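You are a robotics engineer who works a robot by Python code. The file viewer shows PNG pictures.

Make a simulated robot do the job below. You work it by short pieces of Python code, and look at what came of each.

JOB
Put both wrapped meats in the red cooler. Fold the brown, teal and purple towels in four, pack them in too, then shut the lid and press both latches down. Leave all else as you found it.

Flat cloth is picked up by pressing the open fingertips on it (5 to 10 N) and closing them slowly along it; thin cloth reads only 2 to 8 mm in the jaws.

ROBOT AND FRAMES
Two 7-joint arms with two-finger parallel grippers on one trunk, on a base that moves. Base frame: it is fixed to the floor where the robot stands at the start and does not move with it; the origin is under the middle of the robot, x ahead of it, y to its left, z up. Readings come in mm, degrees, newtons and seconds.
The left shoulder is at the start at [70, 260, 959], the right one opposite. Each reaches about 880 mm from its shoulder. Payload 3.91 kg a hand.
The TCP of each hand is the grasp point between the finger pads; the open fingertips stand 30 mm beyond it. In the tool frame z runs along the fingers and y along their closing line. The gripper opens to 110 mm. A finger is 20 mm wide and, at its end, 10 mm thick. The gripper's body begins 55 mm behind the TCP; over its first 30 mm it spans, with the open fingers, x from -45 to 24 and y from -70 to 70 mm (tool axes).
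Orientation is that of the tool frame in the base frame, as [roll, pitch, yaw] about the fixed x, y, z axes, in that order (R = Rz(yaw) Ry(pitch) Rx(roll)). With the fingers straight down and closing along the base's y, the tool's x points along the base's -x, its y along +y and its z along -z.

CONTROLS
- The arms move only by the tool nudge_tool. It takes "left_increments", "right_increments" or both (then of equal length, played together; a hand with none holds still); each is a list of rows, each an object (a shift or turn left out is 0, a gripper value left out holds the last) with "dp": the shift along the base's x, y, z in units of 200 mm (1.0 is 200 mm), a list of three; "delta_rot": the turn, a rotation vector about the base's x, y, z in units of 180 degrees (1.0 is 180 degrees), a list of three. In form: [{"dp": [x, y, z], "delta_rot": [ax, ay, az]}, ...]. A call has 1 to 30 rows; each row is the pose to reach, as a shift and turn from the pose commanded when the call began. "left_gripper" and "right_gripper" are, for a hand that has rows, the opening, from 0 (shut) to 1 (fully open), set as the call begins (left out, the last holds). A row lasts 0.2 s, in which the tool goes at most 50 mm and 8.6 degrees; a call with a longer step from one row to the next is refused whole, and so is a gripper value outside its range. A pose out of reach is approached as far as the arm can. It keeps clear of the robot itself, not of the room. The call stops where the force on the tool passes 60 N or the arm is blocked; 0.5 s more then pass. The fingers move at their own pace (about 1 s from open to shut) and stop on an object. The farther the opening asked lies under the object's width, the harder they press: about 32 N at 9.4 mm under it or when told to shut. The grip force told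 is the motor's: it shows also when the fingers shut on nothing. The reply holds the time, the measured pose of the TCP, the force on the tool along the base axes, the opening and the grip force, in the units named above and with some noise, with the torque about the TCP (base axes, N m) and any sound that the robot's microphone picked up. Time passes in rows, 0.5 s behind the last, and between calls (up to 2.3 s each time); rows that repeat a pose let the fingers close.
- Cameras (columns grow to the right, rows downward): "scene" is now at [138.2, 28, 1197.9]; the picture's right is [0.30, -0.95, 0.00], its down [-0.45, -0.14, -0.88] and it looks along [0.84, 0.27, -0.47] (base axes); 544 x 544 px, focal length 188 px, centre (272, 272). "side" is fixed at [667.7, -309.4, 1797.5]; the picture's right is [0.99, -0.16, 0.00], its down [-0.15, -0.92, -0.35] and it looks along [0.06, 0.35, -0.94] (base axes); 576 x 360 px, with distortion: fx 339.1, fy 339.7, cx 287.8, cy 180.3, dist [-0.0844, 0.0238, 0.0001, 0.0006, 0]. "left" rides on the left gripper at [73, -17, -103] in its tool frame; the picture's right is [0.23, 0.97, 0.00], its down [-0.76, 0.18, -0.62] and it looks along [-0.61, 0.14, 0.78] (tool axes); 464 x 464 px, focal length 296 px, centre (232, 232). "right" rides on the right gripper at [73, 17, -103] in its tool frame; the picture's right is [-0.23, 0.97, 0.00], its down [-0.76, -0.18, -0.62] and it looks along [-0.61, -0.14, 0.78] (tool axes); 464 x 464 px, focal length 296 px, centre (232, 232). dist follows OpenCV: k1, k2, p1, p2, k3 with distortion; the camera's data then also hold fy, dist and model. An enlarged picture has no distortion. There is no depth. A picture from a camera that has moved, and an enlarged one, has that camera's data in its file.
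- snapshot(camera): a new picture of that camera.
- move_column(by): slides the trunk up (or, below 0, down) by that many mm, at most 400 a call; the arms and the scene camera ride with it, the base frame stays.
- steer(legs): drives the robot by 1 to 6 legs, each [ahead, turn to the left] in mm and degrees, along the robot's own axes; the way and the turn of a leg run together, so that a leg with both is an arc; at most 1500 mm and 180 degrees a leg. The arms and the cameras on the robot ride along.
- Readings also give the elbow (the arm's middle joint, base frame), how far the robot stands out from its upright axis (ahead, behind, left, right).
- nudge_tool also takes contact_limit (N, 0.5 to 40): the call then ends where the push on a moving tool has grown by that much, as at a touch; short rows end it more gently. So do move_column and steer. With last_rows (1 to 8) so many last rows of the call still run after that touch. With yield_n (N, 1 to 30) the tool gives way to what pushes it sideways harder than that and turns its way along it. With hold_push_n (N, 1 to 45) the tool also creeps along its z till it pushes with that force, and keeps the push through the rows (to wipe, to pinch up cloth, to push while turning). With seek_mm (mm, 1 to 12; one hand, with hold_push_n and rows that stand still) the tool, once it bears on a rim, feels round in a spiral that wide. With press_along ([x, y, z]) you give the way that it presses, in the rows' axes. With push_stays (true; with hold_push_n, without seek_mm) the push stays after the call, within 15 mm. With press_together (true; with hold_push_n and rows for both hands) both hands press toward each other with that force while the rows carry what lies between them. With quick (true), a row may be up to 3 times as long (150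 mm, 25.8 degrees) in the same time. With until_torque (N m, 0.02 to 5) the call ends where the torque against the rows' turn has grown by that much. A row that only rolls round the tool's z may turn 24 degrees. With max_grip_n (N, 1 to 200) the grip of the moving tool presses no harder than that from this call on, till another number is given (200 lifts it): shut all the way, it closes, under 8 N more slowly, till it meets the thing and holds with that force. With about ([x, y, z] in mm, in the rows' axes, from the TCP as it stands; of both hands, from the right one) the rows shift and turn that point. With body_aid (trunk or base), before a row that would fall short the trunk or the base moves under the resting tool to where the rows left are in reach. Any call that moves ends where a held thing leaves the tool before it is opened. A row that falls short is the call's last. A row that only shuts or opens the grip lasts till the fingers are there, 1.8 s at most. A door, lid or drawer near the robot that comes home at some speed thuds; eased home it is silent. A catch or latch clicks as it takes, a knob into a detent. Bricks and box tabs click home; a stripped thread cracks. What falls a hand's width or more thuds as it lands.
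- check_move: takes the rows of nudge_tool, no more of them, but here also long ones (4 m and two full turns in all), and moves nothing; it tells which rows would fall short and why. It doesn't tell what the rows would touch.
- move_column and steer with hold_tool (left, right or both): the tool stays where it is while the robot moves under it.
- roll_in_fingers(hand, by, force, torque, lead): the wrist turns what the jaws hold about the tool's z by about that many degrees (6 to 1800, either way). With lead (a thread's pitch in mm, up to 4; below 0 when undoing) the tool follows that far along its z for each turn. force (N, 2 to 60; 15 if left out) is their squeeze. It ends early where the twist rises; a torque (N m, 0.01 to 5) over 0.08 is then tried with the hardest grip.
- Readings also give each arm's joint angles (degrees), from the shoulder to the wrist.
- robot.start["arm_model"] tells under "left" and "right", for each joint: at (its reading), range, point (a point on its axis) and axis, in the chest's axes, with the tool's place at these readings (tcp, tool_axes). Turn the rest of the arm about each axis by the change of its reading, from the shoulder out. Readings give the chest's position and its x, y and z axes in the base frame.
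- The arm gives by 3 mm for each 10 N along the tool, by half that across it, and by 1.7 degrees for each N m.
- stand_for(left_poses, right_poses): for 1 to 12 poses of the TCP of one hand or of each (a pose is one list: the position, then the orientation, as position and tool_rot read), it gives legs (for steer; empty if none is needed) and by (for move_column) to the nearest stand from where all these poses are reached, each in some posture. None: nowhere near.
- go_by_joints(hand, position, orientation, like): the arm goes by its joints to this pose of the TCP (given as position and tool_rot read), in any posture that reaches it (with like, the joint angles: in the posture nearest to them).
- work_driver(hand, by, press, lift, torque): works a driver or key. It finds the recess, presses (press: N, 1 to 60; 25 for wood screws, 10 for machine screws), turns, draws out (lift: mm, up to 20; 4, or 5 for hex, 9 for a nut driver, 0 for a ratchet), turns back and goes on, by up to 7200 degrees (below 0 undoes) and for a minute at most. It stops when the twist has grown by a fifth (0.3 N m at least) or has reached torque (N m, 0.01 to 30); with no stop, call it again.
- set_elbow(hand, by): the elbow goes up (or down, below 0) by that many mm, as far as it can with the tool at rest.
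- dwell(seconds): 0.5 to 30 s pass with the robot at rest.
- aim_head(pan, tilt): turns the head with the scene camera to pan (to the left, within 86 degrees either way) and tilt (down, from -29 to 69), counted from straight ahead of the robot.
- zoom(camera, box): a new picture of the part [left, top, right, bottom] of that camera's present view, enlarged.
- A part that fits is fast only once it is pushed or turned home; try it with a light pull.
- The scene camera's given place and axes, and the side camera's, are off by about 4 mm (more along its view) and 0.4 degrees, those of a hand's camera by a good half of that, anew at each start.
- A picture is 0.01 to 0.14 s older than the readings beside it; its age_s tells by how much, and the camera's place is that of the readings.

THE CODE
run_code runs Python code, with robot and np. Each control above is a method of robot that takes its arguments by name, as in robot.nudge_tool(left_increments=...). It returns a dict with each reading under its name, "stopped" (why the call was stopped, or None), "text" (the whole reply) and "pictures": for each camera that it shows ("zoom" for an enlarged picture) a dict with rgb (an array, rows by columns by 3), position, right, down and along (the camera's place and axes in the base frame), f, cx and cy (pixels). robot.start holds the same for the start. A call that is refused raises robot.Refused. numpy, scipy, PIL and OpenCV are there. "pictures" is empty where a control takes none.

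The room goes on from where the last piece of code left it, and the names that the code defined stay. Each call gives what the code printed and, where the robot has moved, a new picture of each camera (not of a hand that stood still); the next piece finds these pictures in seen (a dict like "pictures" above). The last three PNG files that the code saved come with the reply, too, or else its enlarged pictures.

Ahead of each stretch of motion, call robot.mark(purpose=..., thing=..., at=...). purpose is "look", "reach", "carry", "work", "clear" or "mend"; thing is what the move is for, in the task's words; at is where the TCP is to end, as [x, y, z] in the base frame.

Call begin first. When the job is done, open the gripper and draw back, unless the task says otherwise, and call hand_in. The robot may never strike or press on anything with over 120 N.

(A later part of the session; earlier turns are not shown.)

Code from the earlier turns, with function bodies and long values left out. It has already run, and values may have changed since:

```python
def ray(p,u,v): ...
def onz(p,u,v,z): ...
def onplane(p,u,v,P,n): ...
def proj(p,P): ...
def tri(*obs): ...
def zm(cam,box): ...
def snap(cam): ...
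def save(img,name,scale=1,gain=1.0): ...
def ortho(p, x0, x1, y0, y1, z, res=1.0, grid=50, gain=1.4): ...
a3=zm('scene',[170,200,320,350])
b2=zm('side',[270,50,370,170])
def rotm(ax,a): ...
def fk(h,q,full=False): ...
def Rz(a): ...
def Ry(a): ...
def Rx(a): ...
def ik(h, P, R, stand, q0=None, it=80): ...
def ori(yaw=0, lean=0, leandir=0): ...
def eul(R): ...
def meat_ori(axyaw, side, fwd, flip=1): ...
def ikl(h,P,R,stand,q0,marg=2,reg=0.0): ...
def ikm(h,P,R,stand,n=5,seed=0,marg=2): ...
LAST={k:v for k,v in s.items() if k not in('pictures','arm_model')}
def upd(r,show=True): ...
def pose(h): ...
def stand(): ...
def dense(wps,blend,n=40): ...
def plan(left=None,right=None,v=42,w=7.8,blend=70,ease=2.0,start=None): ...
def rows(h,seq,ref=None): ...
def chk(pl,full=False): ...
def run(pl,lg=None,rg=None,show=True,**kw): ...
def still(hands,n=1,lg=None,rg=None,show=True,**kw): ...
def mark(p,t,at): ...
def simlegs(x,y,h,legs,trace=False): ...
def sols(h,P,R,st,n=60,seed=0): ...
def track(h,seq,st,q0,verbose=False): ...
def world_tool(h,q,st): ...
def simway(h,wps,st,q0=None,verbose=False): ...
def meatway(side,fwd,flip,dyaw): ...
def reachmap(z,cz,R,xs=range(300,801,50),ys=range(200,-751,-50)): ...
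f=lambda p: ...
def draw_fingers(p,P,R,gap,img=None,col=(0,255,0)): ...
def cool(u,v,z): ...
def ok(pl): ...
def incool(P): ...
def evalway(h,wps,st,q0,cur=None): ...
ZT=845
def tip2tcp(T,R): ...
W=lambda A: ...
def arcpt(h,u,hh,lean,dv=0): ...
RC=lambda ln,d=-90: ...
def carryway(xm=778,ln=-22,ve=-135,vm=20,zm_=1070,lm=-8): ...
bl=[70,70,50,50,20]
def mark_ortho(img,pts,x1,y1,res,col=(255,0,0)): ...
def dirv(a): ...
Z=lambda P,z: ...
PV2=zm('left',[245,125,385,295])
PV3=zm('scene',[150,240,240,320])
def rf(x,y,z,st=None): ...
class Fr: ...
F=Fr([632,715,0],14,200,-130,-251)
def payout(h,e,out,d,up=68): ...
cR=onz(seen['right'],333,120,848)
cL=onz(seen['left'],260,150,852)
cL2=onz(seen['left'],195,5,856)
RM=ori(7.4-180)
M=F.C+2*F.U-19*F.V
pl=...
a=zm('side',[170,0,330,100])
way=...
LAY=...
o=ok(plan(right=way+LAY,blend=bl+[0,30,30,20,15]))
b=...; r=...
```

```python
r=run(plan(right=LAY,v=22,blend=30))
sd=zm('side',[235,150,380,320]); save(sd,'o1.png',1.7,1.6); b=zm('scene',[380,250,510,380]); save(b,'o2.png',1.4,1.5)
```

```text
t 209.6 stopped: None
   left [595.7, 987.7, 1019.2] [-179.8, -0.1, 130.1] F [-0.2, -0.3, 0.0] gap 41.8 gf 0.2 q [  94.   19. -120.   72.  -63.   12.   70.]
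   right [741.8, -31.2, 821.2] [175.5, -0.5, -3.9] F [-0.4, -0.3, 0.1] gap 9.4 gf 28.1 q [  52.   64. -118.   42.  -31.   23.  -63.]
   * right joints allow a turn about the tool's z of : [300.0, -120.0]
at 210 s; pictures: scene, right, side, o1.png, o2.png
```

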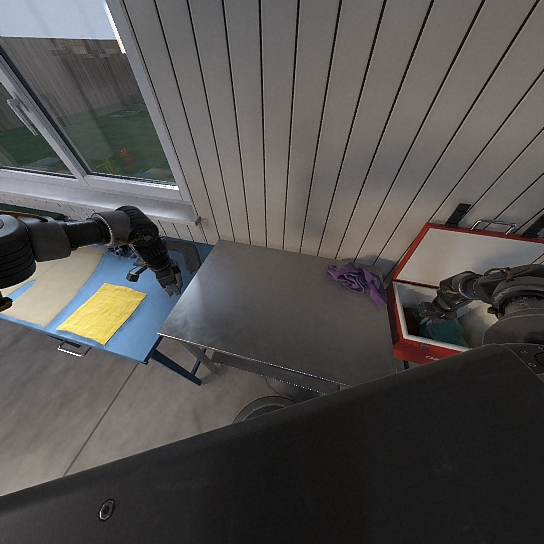

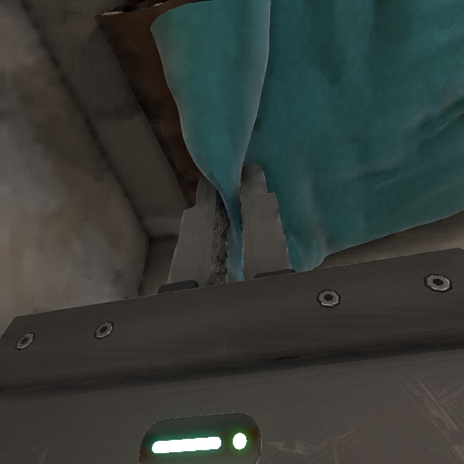

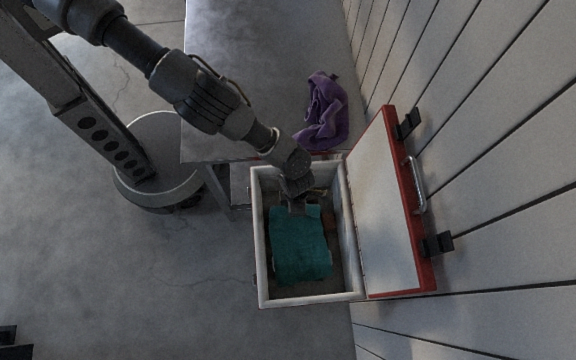

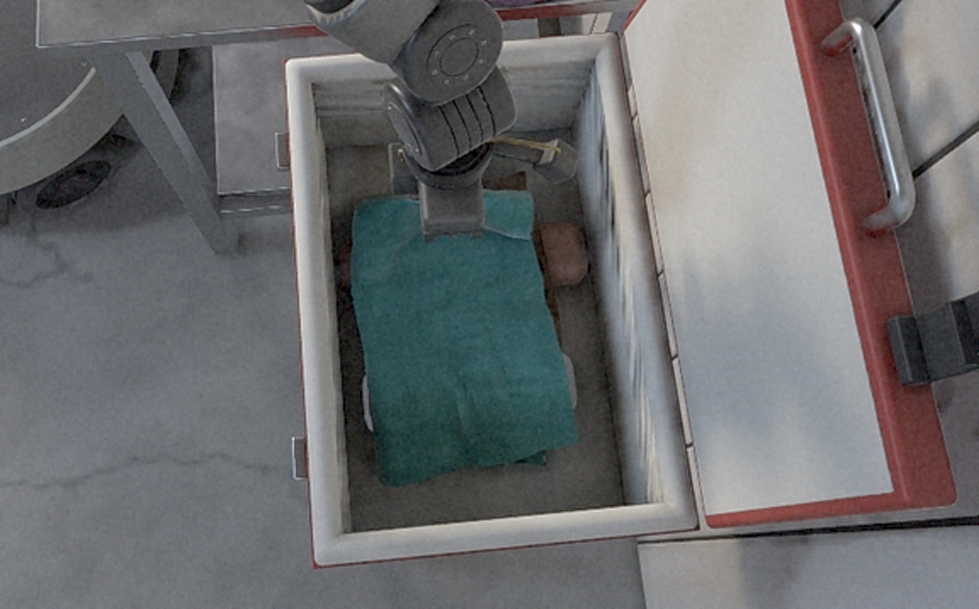

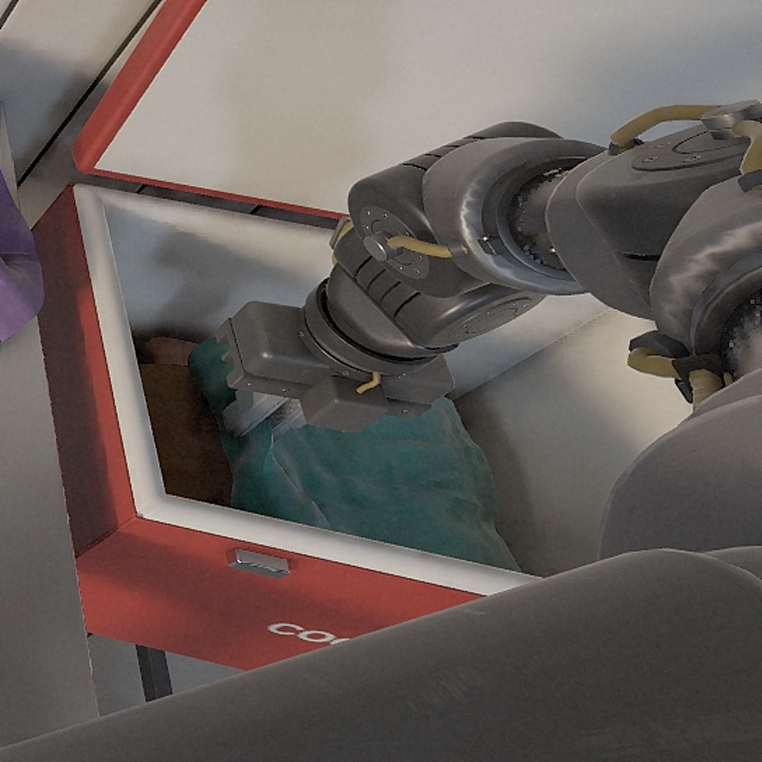

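```python
r=run(plan(right=[(cool(-8,92,803),RC(5))],v=12),show=False); print(r['right_wrist_force'],r['stopped'])
mark('clear','teal towel',cool(-10,98,930))
r=still(['right'],1,rg=56,show=False,max_grip_n=200)
pl=plan(right=[(cool(-8,97,850),RC(2)),(cool(-8,97,930),RC(0))],v=36,blend=20); print(ok(pl)); r=run(pl)
sd=zm('side',[235,150,380,320]); save(sd,'o1.png',1.7,1.6); PS=zm('scene',[318,245,398,325]); save(PS,'o2.png',1.7,1.5); save(PV2,'o3.png',1.8,1.5)
```

```text
[-0.2, -0.4, 0.2] None
(True, 'every row is in reach')
t 213.8 stopped: None
   left [595.7, 987.8, 1019.0] [-179.7, -0.1, 130.1] F [0.0, -0.2, 0.0] gap 41.8 gf 0.1 q [  94.   19. -120.   72.  -63.   12.   70.]
   right [744.9, -12.0, 929.9] [179.9, 0.1, -3.4] F [-0.2, 0.2, 0.3] gap 56.0 gf 0.1 q [  73.   78. -115.   63.  -50.   15.  -71.]
   * right joints allow a turn about the tool's z of : [250.0, -110.0]
at 214 s; pictures: scene, right, side, o1.png, o2.png, o3.png
```

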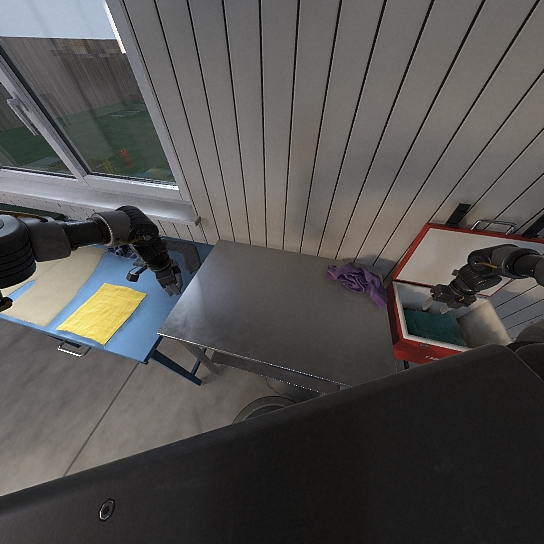

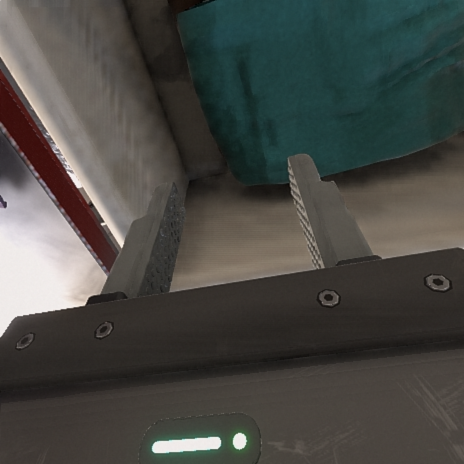

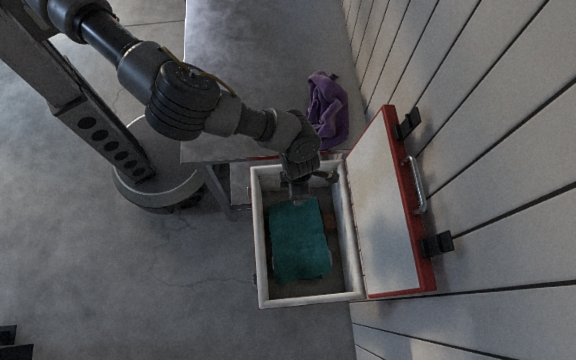

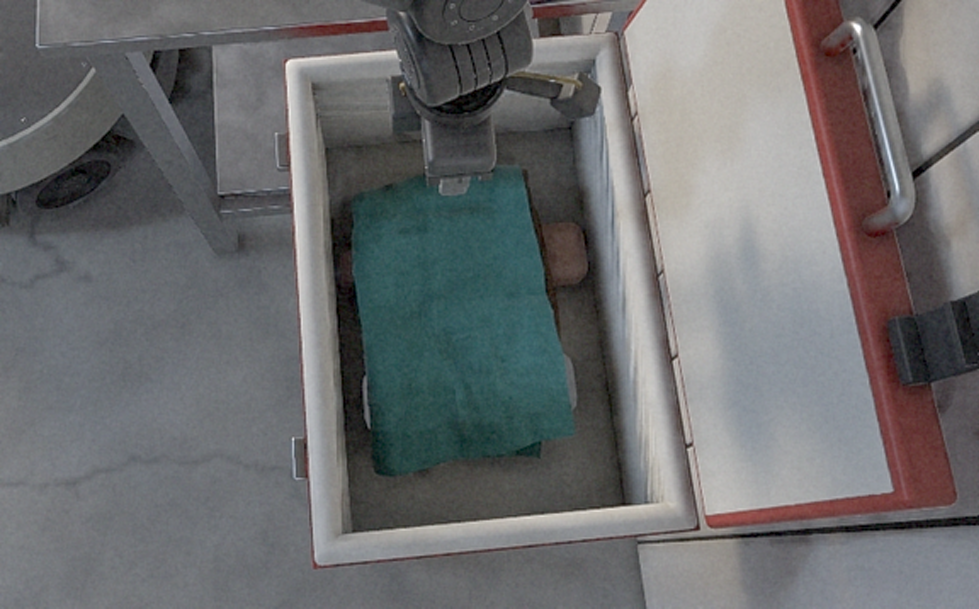

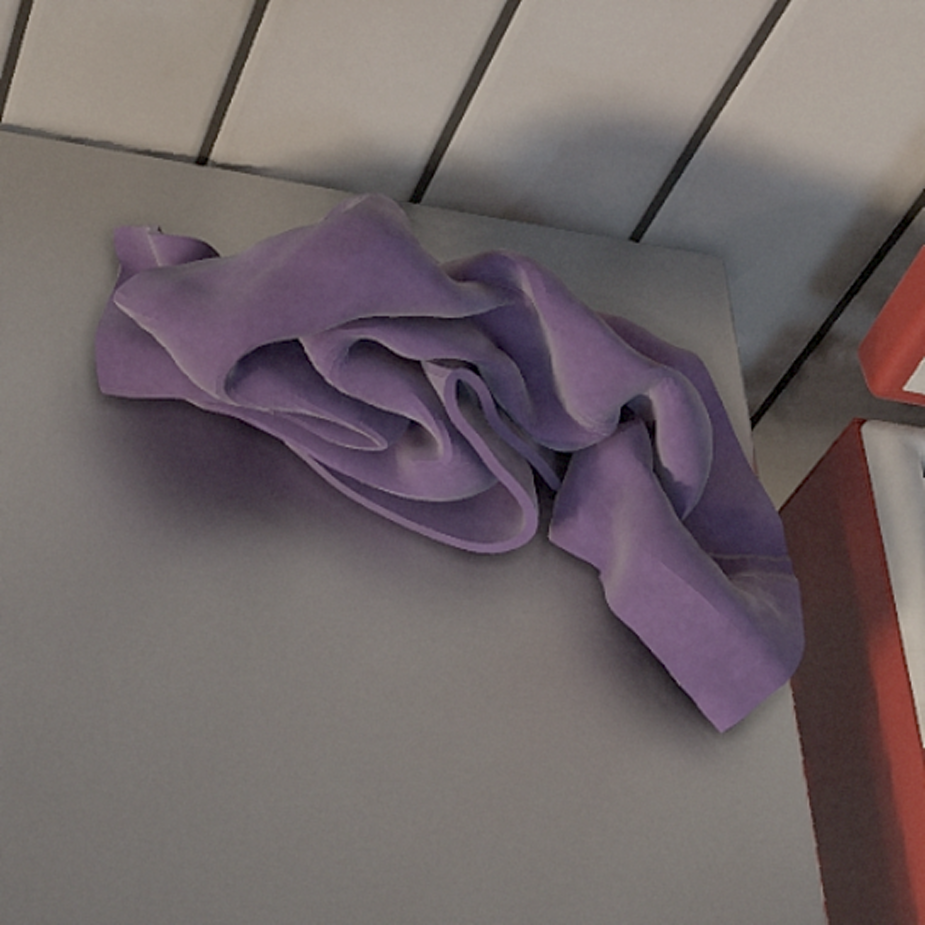

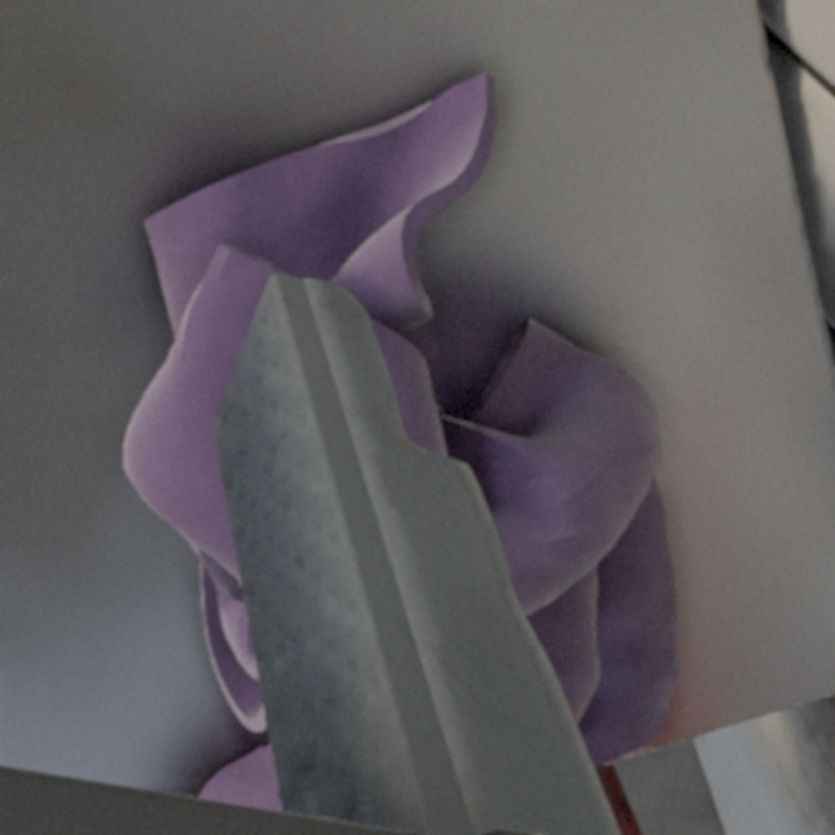

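```python
save(a3['rgb'][120:290,255:485],'o1.png',4.2,1.5); save(PV3['rgb'][120:420,20:500],'o2.png',2.0,1.8)
PD=zm('side',[285,62,360,158]); save(PD,'o3.png',2.0,1.7)
```

```text
at 214 s; pictures: o1.png, o2.png, o3.png
```

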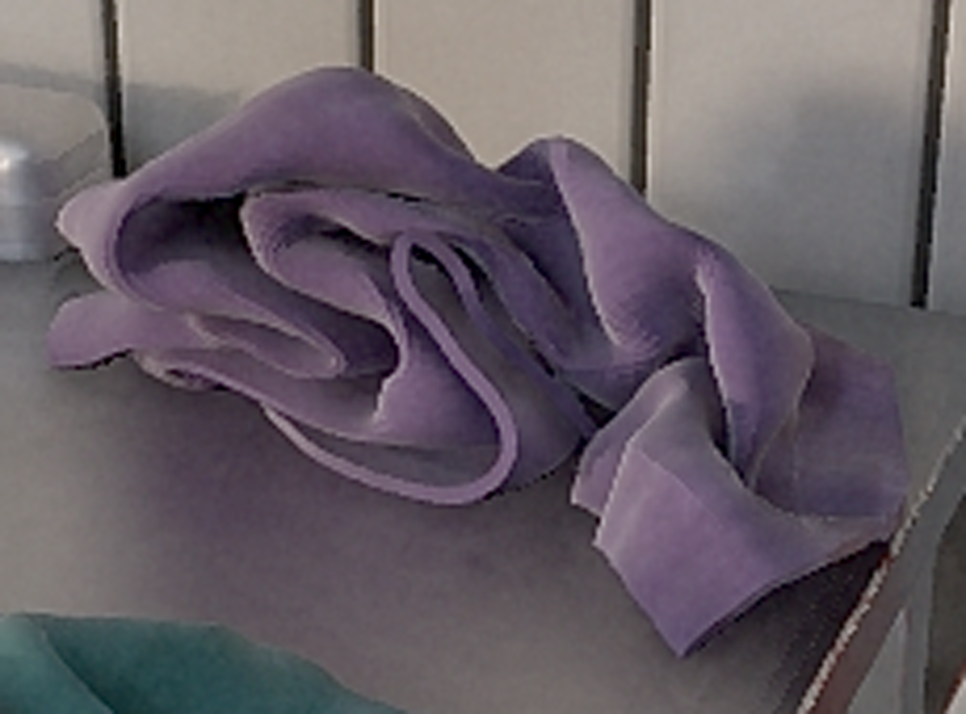

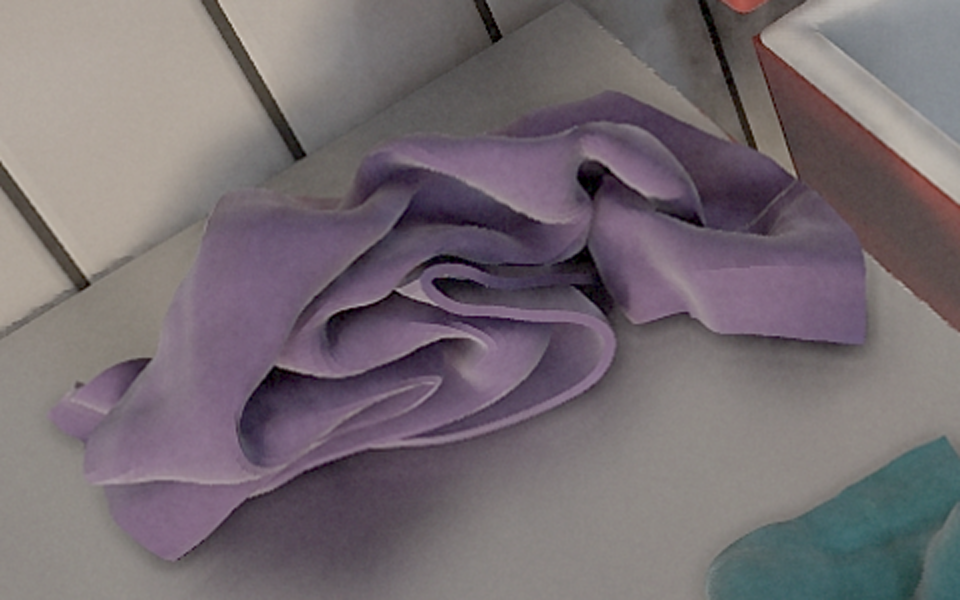

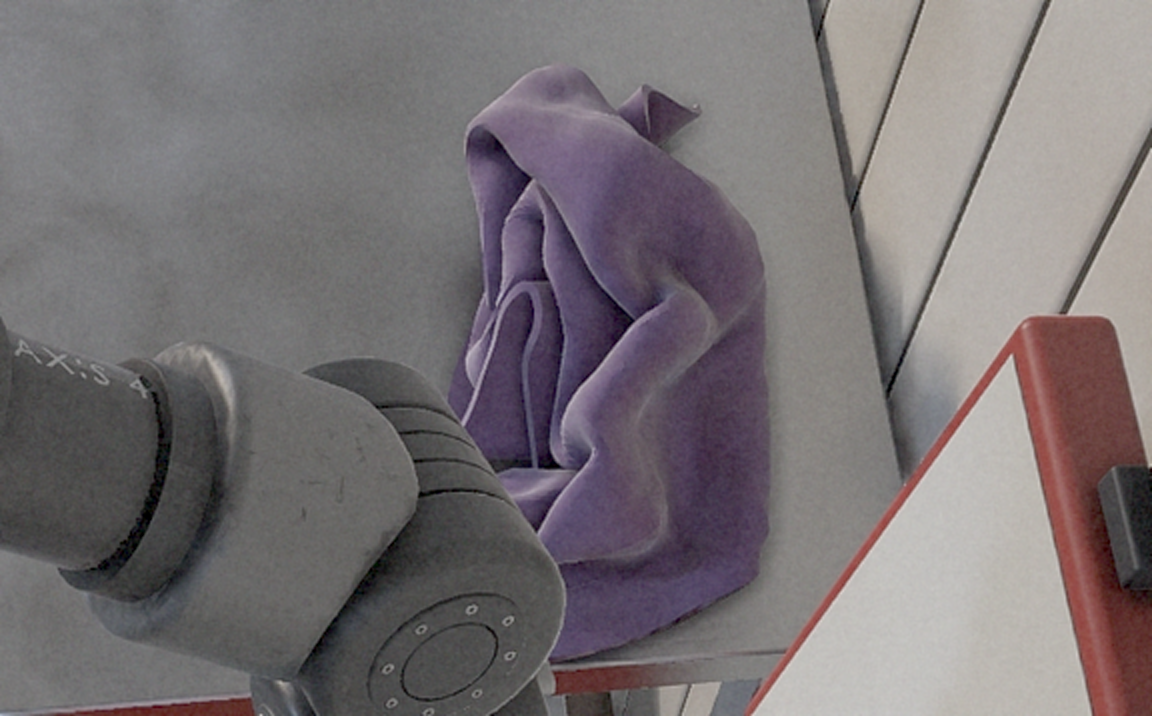

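```python
p1,_=tri((PS,722/1.7,731/1.7),(b2,325/1.7,478/1.7)); print(p1,_)
print(tri((PS,608/1.7,605/1.7),(b2,372/1.7,425/1.7)),tri((PS,790/1.7,680/1.7),(b2,385/1.7,505/1.7)))
save(ortho(b2,700,1000,100,450,ZT+8,0.5,gain=1.6),'o2.png')
cd=17; RP=ori(cd-270); TP=Z(p1,0)+dirv(cd)*41
pl=plan(right=[([765,90,955],ori(-220)),(Z(TP,945),RP)],blend=50); o=ok(plan(right=[([765,90,955],ori(-220)),(Z(TP,945),RP),(Z(TP,874),RP)],blend=20)); print(o,TP)
if o[0]:
    mark('reach','purple towel',Z(TP,875)); r=run(pl,rg=50); p=snap('right'); save(draw_fingers(p,Z(TP,878),RP,50),'o1.png',1.9,1.5)
```

```text
[745.  167.6 849.9] [3.4, 3.4]
(array([785.1, 202. , 854.4]), [10.0, 10.0]) (array([775.5, 140.1, 851.9]), [0.2, 0.2])
(True, 'every row is in reach') [784.2 179.6   0. ]
t 216.4 stopped: None
   left [595.7, 987.8, 1019.2] [-179.7, -0.1, 130.1] F [0.0, -0.4, 0.1] gap 41.8 gf 0.0 q [  94.   19. -120.   72.  -63.   12.   70.]
   right [784.7, 179.6, 945.3] [-179.8, -0.2, -73.2] F [-0.3, 0.0, 0.6] gap 50.0 gf 0.1 q [ 71.  68. -98.  78. -64.  -2.  19.]
   * right joints allow a turn about the tool's z of : [160.0, -200.0]
at 216 s; pictures: scene, right, side, o2.png, o1.png
```

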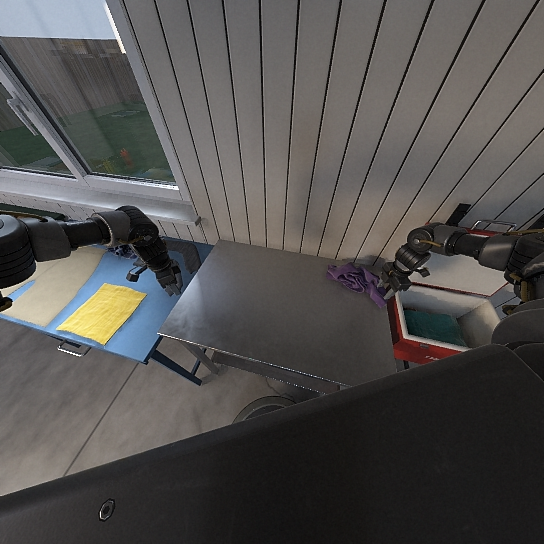

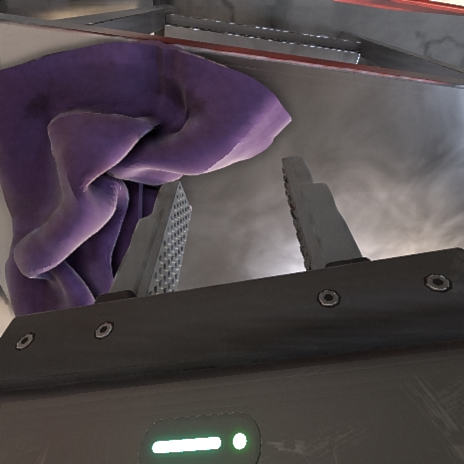

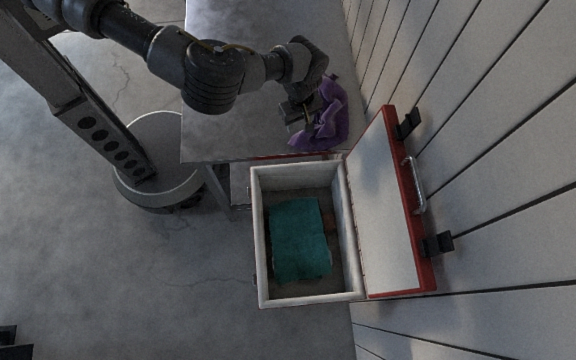

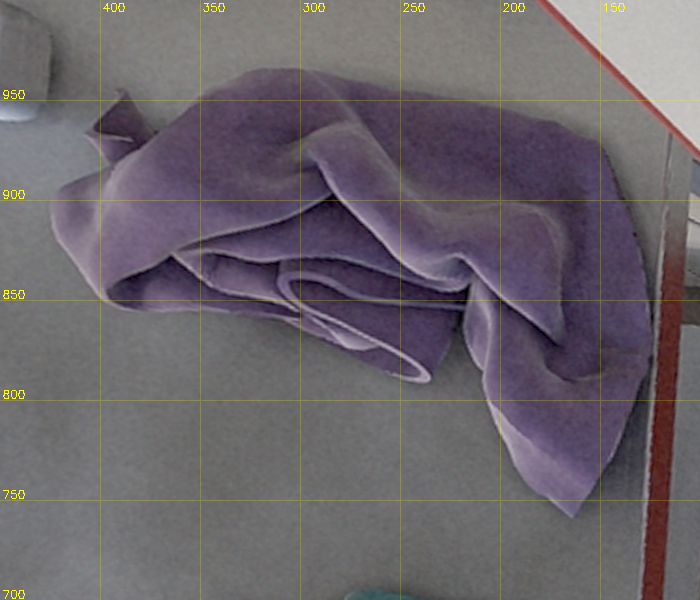

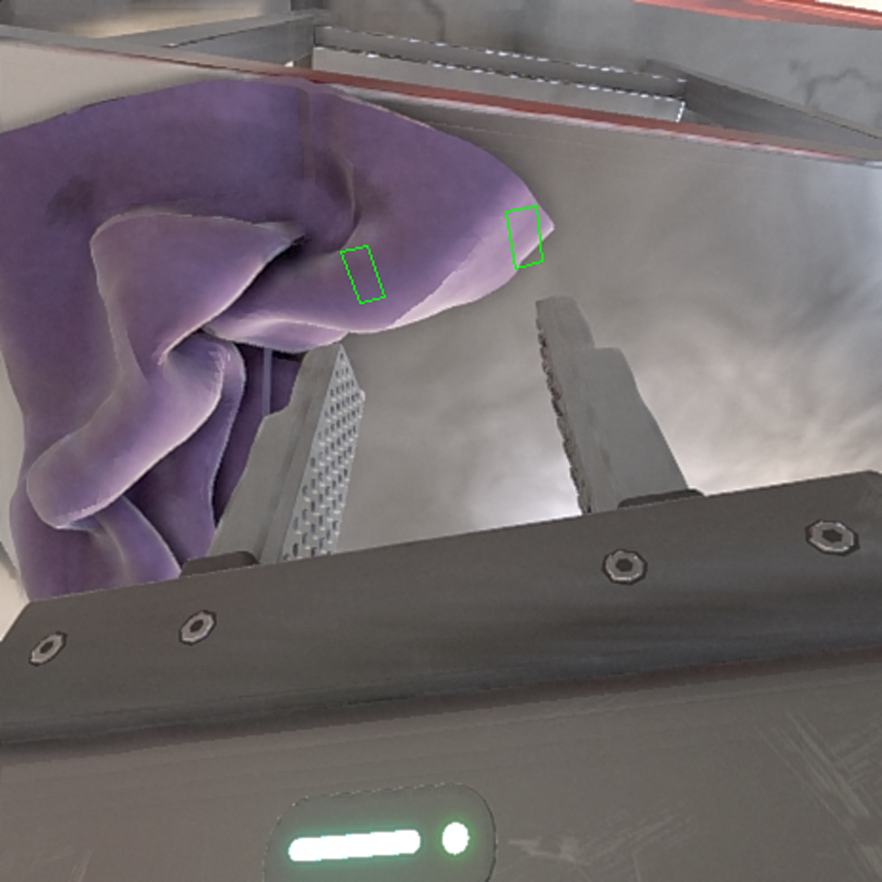

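```python
p1=onz(p,553/1.9,229/1.9,849); print(p1)
cd=6; RP=ori(cd-270); TP=Z(p1,0)+dirv(cd)*39; print(TP)
r=run(plan(right=[(Z(TP,905),RP),(Z(TP,879),RP)],v=[22,14],blend=10),show=False)
mark('work','purple towel',Z(TP,875))
r=still(['right'],6,hold_push_n=7.5)
if r['right_wrist_force'][2]<5: r=still(['right'],3,hold_push_n=7.5)
a0=snap('right')
if r['right_position'][2]<876:
    r=still(['right'],5,rg=0,hold_push_n=7,max_grip_n=30)
a=snap('right'); save(np.hstack([a0['rgb'],a['rgb']]),'o1.png',1.3,1.6)
```

```text
[746.3 167.1 849. ]
[785.  171.1   0. ]
t 219.3 stopped: None
   left [595.0, 988.0, 1019.3] [-179.8, 0.0, 130.1] F [-0.1, -0.2, 0.1] gap 41.8 gf 0.0 q [  94.   19. -120.   72.  -63.   12.   70.]
   right [785.0, 170.9, 876.2] [-179.6, -0.1, -84.0] F [-1.2, -0.3, 4.5] gap 49.8 gf 0.1 q [  64.   63. -101.   68.  -54.    0.   26.]
   * left_mean force : [-0.02, -0.22, 0.03]
   * right_mean force : [-0.58, -0.19, 3.0]
   * right joints allow a turn about the tool's z of : [160.0, -210.0]
t 220.1 stopped: None
   left [594.9, 988.1, 1019.3] [-179.8, 0.0, 130.1] F [-0.1, -0.1, 0.0] gap 41.8 gf 0.1 q [  94.   19. -120.   72.  -63.   12.   70.]
   right [784.9, 171.0, 875.7] [-179.4, -0.1, -84.0] F [-0.7, -0.7, 6.8] gap 50.0 gf 0.0 q [  64.   63. -101.   69.  -53.    0.   26.]
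   * left_mean force : [0.0, -0.21, 0.04]
   * right_mean force : [-0.74, -0.63, 6.6]
   * right joints allow a turn about the tool's z of : [160.0, -210.0]
t 226.2 stopped: None
   left [595.0, 988.1, 1019.3] [-179.8, 0.0, 130.1] F [-0.2, -0.3, -0.1] gap 41.8 gf 0.1 q [  94.   19. -120.   72.  -63.   12.   70.]
   right [785.6, 171.0, 875.6] [-179.8, 0.3, -84.0] F [-0.1, 0.8, 5.3] gap 4.2 gf 7.9 q [  63.   62. -100.   68.  -54.    1.   26.]
   * left_mean force : [-0.09, -0.24, 0.01]
   * right_mean force : [0.26, -0.39, 6.92]
   * right joints allow a turn about the tool's z of : [160.0, -210.0]
at 226 s; pictures: scene, right, side, o1.png
```

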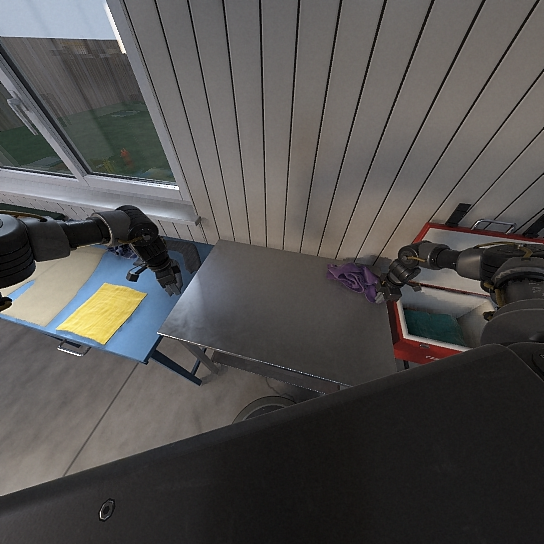

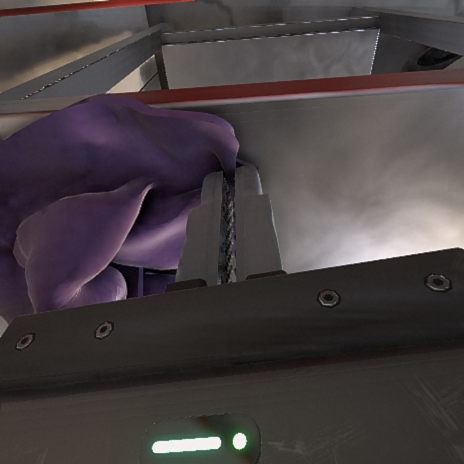

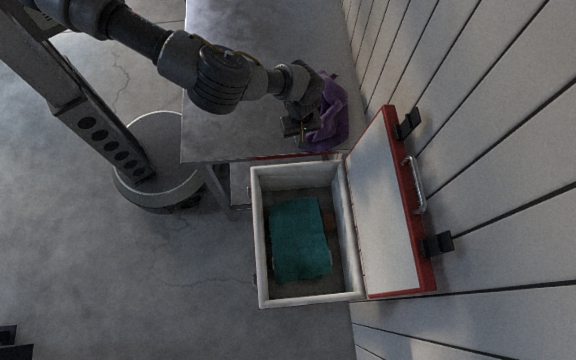

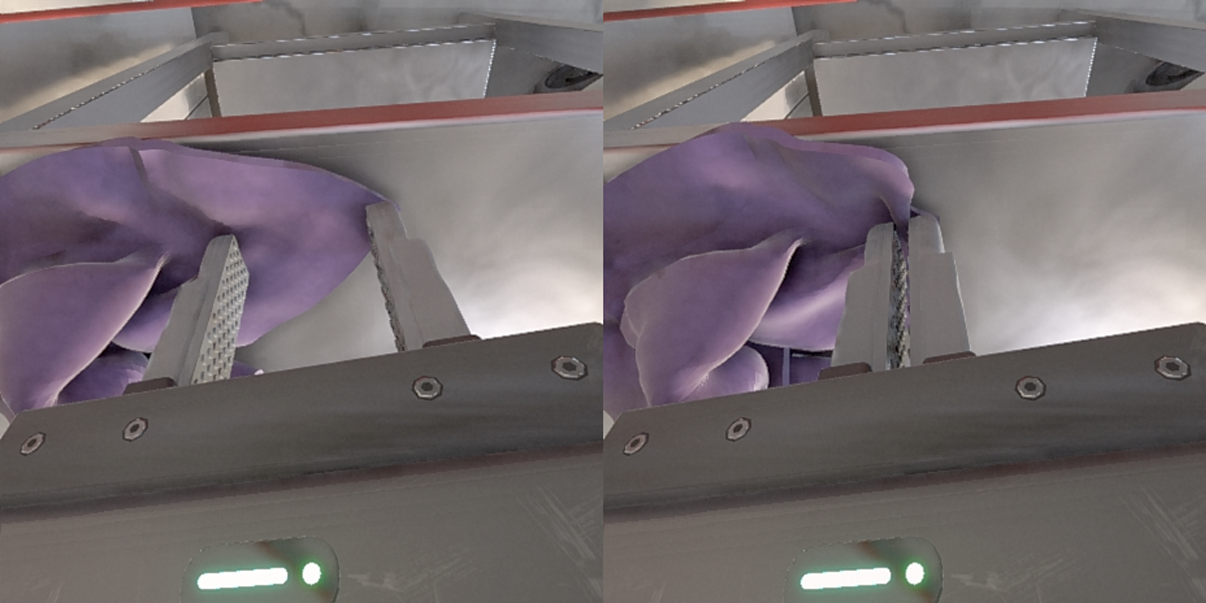

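```python
way=[([785,185,950],RP),([770,290,1120],ori(-240)),([735,480,1300],ori(-215)),([715,560,1390],ori(-204))]
pl=plan(right=way,v=[22,36,40,40],blend=70); o=ok(pl); print(o)
if o[0]:
    mark('work','purple towel',way[-1][0]); r=run(pl,rg=0,max_grip_n=200)
    a=zm('side',[190,0,370,130]); save(a,'o1.png',1.7,1.5); b=zm('scene',[210,150,410,350]); save(b,'o2.png',1.7,1.5)
```

```text
(True, 'every row is in reach')
t 230.8 stopped: None
   left [595.9, 987.8, 1019.1] [-179.7, -0.1, 130.1] F [-0.2, -0.3, 0.0] gap 41.8 gf 0.0 q [  94.   19. -120.   72.  -63.   12.   70.]
   right [714.3, 559.5, 1386.9] [179.8, -0.1, -24.2] F [0.0, 0.1, -0.4] gap 3.8 gf 6.2 q [ 141.   16. -129.   88.  -72.   49.   21.]
   * right joints allow a turn about the tool's z of : [150.0, -200.0]
at 231 s; pictures: scene, right, side, o1.png, o2.png
```

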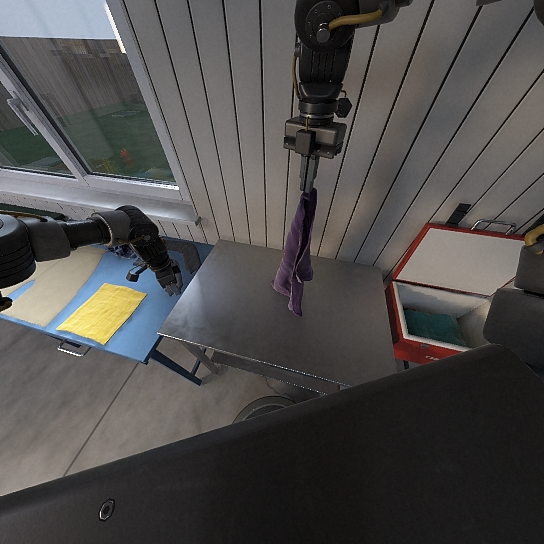

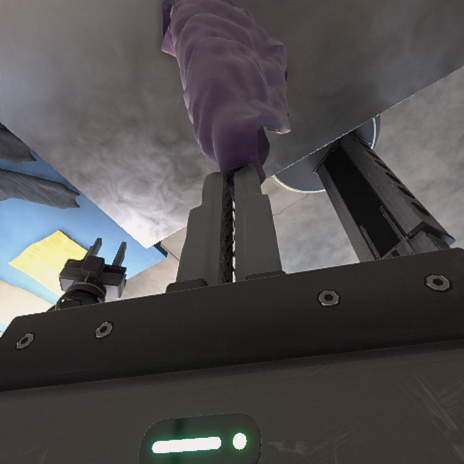

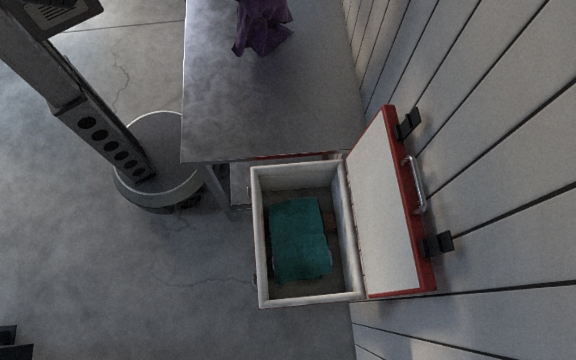

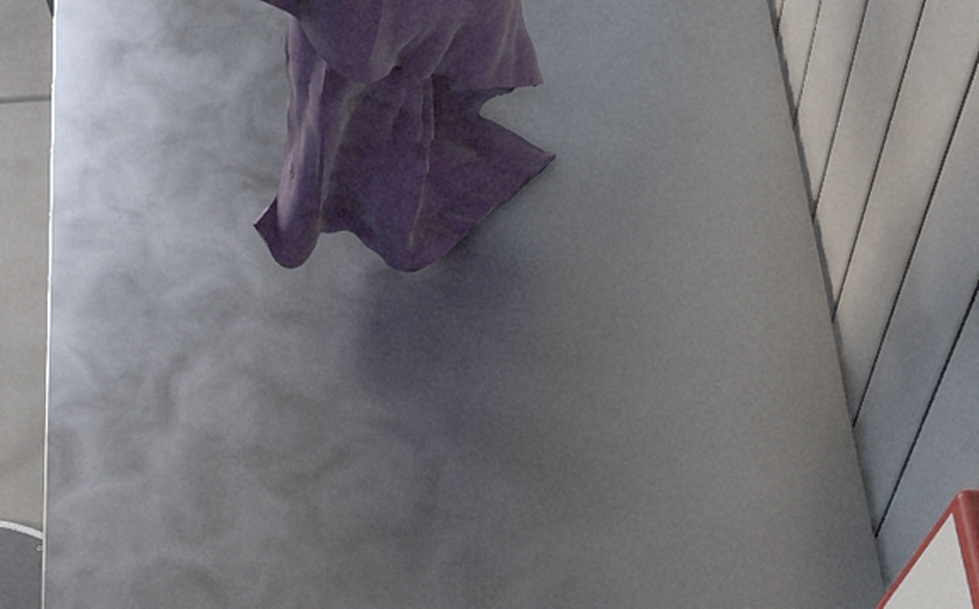

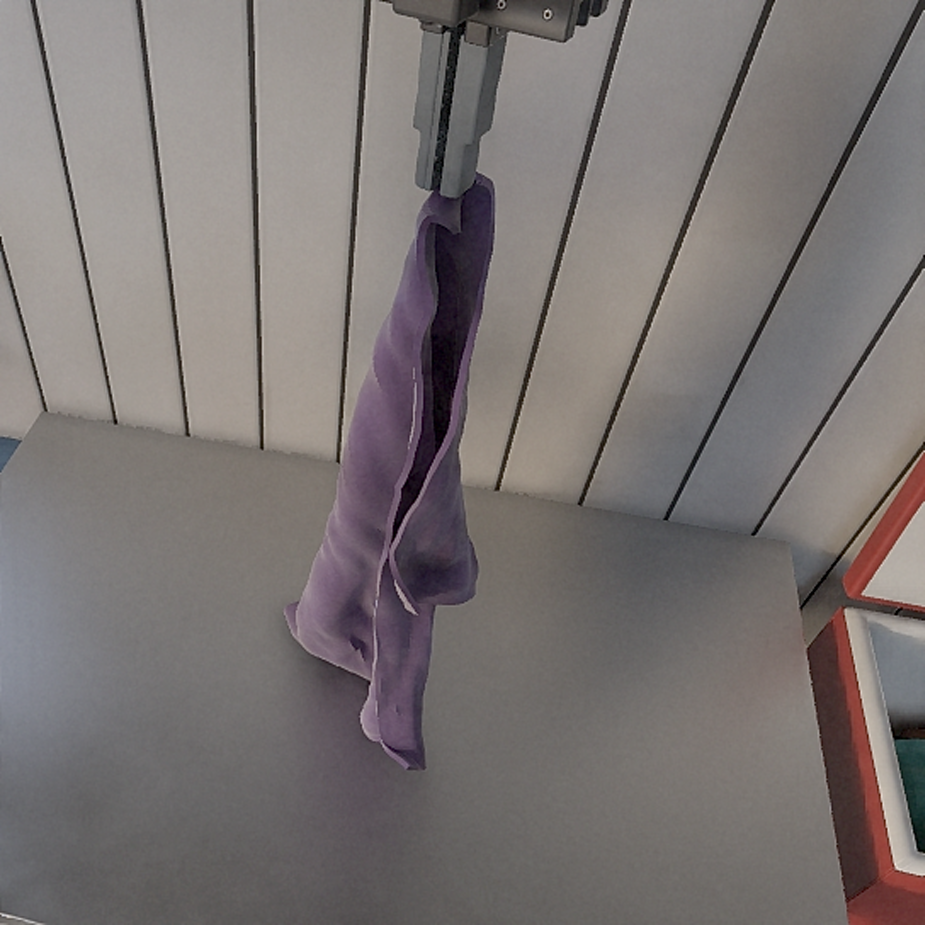

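```python
c=zm('scene',[255,255,325,325]); save(c,'o1.png',1.7,1.7); d=zm('side',[220,5,300,65]); save(d,'o2.png',1.7,2.0); e=zm('right',[150,0,310,160]); save(e,'o3.png',1.8,1.7)
print('short nb',tri((b,415/1.7,612/1.7),(a,262/1.7,0)))
print('low pt',tri((b,420/1.7,768/1.7),(a,290/1.7,266/1.7)),tri((b,378/1.7,740/1.7),(a,255/1.7,226/1.7)),tri((b,422/1.7,768/1.7),(a,255/1.7,226/1.7)))
print('diag',onz(a,554/1.7,157/1.7,849))
```

```text
short nb (array([ 635.8,  537.9, 1088.5]), [3.6, 3.6])
low pt (array([621.9, 509. , 886.5]), [4.3, 4.3]) (array([612.8, 540.7, 911.8]), [19.8, 19.8]) (array([602. , 510.9, 927.4]), [3.0, 3.0])
diag [835.7 614.  849. ]
at 235 s; pictures: o1.png, o2.png, o3.png
```

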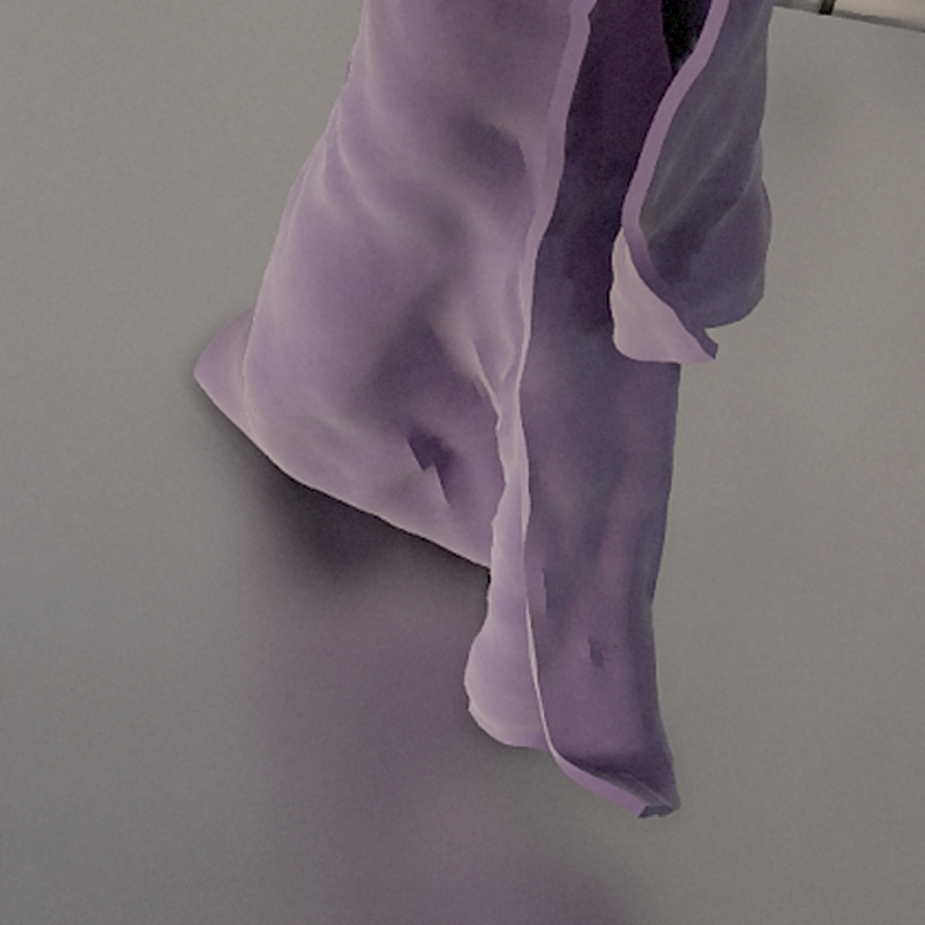

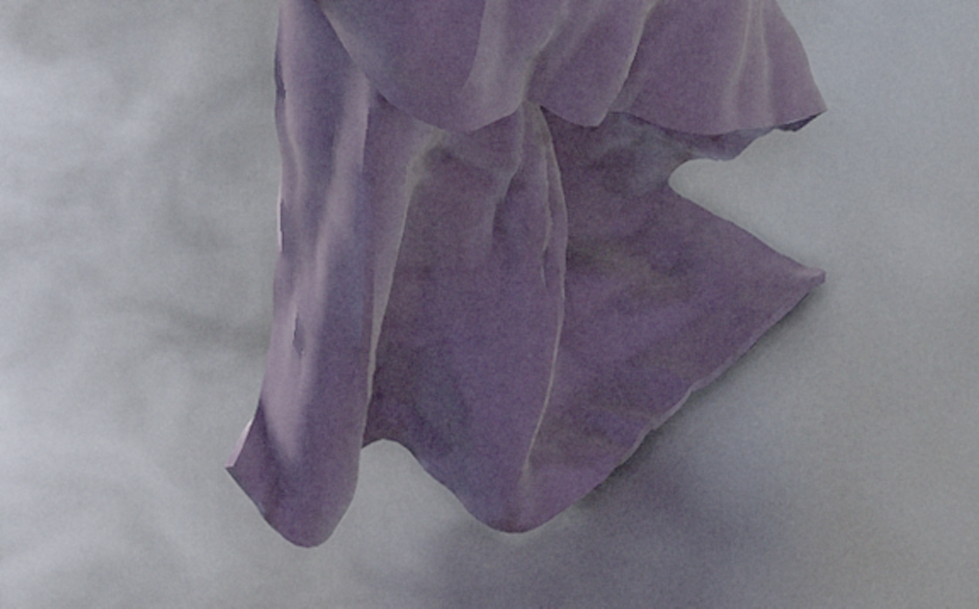

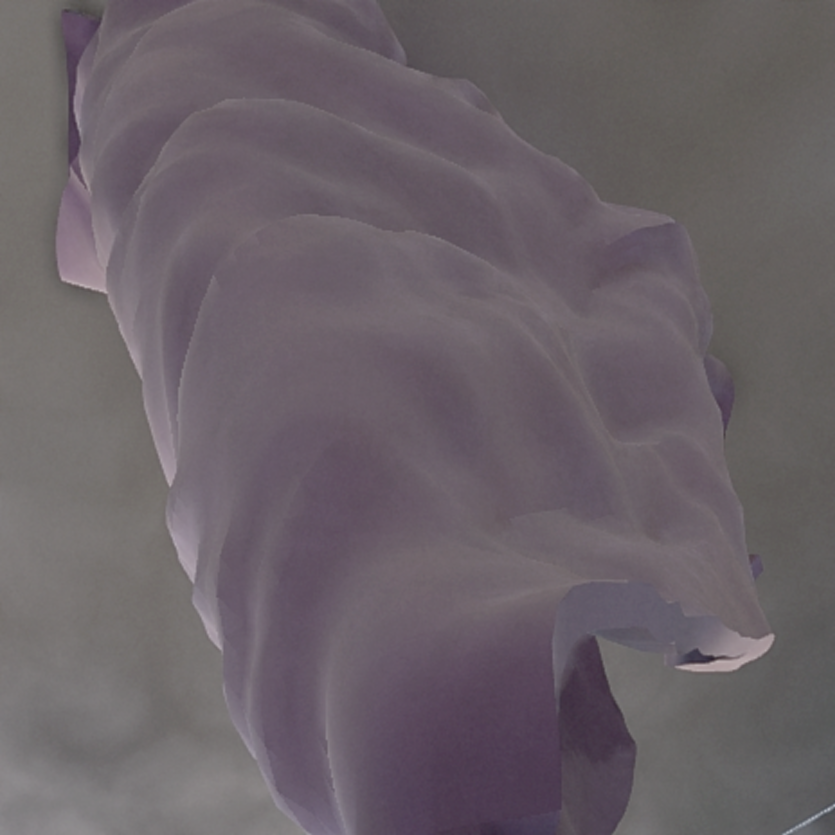

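```python
st=stand()
for x,y,z in [(570,-40,1440),(560,-60,1440),(590,-60,1430),(550,-20,1430)]:
    print((x,y,z),rf(x,y,z),evalway('right',[(rf(x,y,z),ori(-229))],st,LAST['right_joint angles']),ok(plan(right=[(rf(x,y,z),ori(-229))]))[1][:80])
for az in (-5,-20):
  for ln in (45,60,75):
    Rg=ori(az,ln,az); Gp=rf(475,0,985)
    print(az,ln,evalway('left',[(Gp-150*Rg[:,2]+[0,60,0],Rg),(Gp-70*Rg[:,2],Rg),(Gp,Rg),(rf(500,220,1200),ori(-65))],st,LAST['left_joint angles']),evalway('left',[(Gp-150*Rg[:,2]+[0,60,0],Rg),(Gp,Rg)],st,LAST['left_joint angles'])[1])
```

```text
(570, -40, 1440) [ 673.7  725.5 1440. ] ([0], array([ 139.7,  -16.2, -143.7,   52.5,  -72.4,   77.2,   39.4])) every row is in reach
(560, -60, 1440) [ 673.   703.1 1440. ] ([0], array([ 141. ,  -10.8, -137.2,   59. ,  -74.9,   70.5,   40.2])) every row is in reach
(590, -60, 1430) [ 700.3  715.7 1430. ] ([1], array([ 138.2,  -14.1, -146. ,   53.2,  -66.9,   76. ,   41.9])) every row is in reach
(550, -20, 1430) [ 647.2  735.2 1430. ] ([0], array([ 140.3,  -13.9, -133.8,   58.2,  -74.1,   69.7,   45.3])) every row is in reach
-5 45 ([4, 6, 0, 0], array([ 111.9,   31. , -105.6,  109.3,  -80. ,   16.3,   77.5])) [  89.7    0.7 -136.   113.3  -27.1  -59.6  153.3]
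-5 60 ([0, 0, 0, 0], array([ 110.5,   31.2, -103.3,  109.1,  -82. ,   15.7,   77.2])) [ 12.1  14.5 -58.4 113.1  22.8 -53.   11.6]
-5 75 ([0, 0, 0, 0], array([ 111.3,   31.1, -104.6,  109.3,  -80.8,   16. ,   77.3])) [ 27.7  21.5 -89.9 107.1  49.7 -35.4  21.4]
-20 45 ([0, 0, 0, 0], array([ 114.4,   30.3, -109.7,  109.7,  -76.4,   17.3,   78. ])) [  65.2   23.7 -103.   112.8  -23.2  -50.8   96.5]
-20 60 ([0, 0, 0, 0], array([ 113.1,   30.7, -107.5,  109.5,  -78.3,   16.8,   77.7])) [ 48.3  29.1 -98.3 112.4  13.7 -45.2  55.5]
-20 75 ([0, 0, 0, 0], array([ 116. ,   29.8, -112.4,  110. ,  -74. ,   18. ,   78.4])) [ 40.   28.8 -99.2 107.2  34.4 -27.9  39.5]
at 236 s; pictures: scene, side
```

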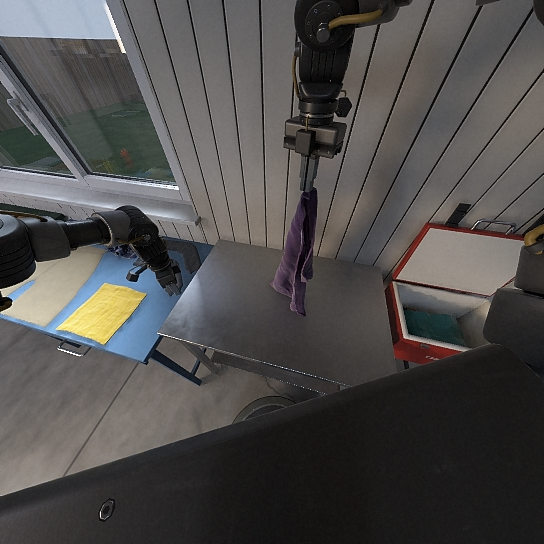

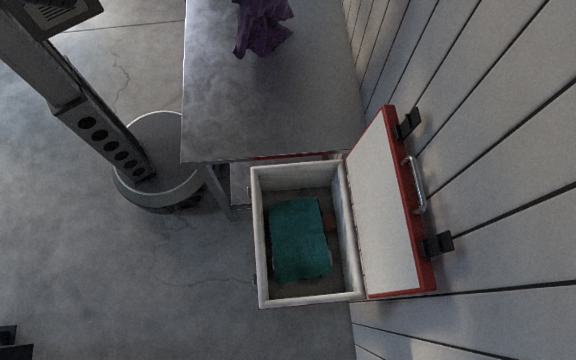

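```python
Rg=ori(-15,55,-15); Gp=np.array([565,715,985.]); preL=Gp-150*Rg[:,2]
RH=rf(565,-55,1440)
pl=plan(right=[((pose('right')[0]+RH)/2+[0,0,22],ori(-218)),(RH,ori(-232))],left=[([500,870,1060],ori(-30,28,-25)),(preL,Rg)],v=30,blend=80); o=ok(pl); print(o,preL)
if o[0]:
    mark('reach','purple towel',Gp); r=run(pl,lg=56)
```

```text
(True, 'every row is in reach') [ 446.3  746.8 1071. ]
t 239.8 stopped: None
   left [445.7, 747.5, 1071.4] [-179.9, 55.0, 165.4] F [0.0, 0.1, 0.4] gap 55.8 gf 0.1 q [ 24.  37. -63. 144. -18. -71.  60.]
   right [674.1, 710.1, 1440.7] [179.9, -0.1, -51.6] F [-0.3, 0.2, -0.1] gap 3.8 gf 7.0 q [ 142.  -12. -140.   59.  -69.   73.   47.]
   * left joints allow a turn about the tool's z of : [240.0, -150.0]
   * right joints allow a turn about the tool's z of : [140.0, -240.0]
at 240 s; pictures: scene, right, left, side
```

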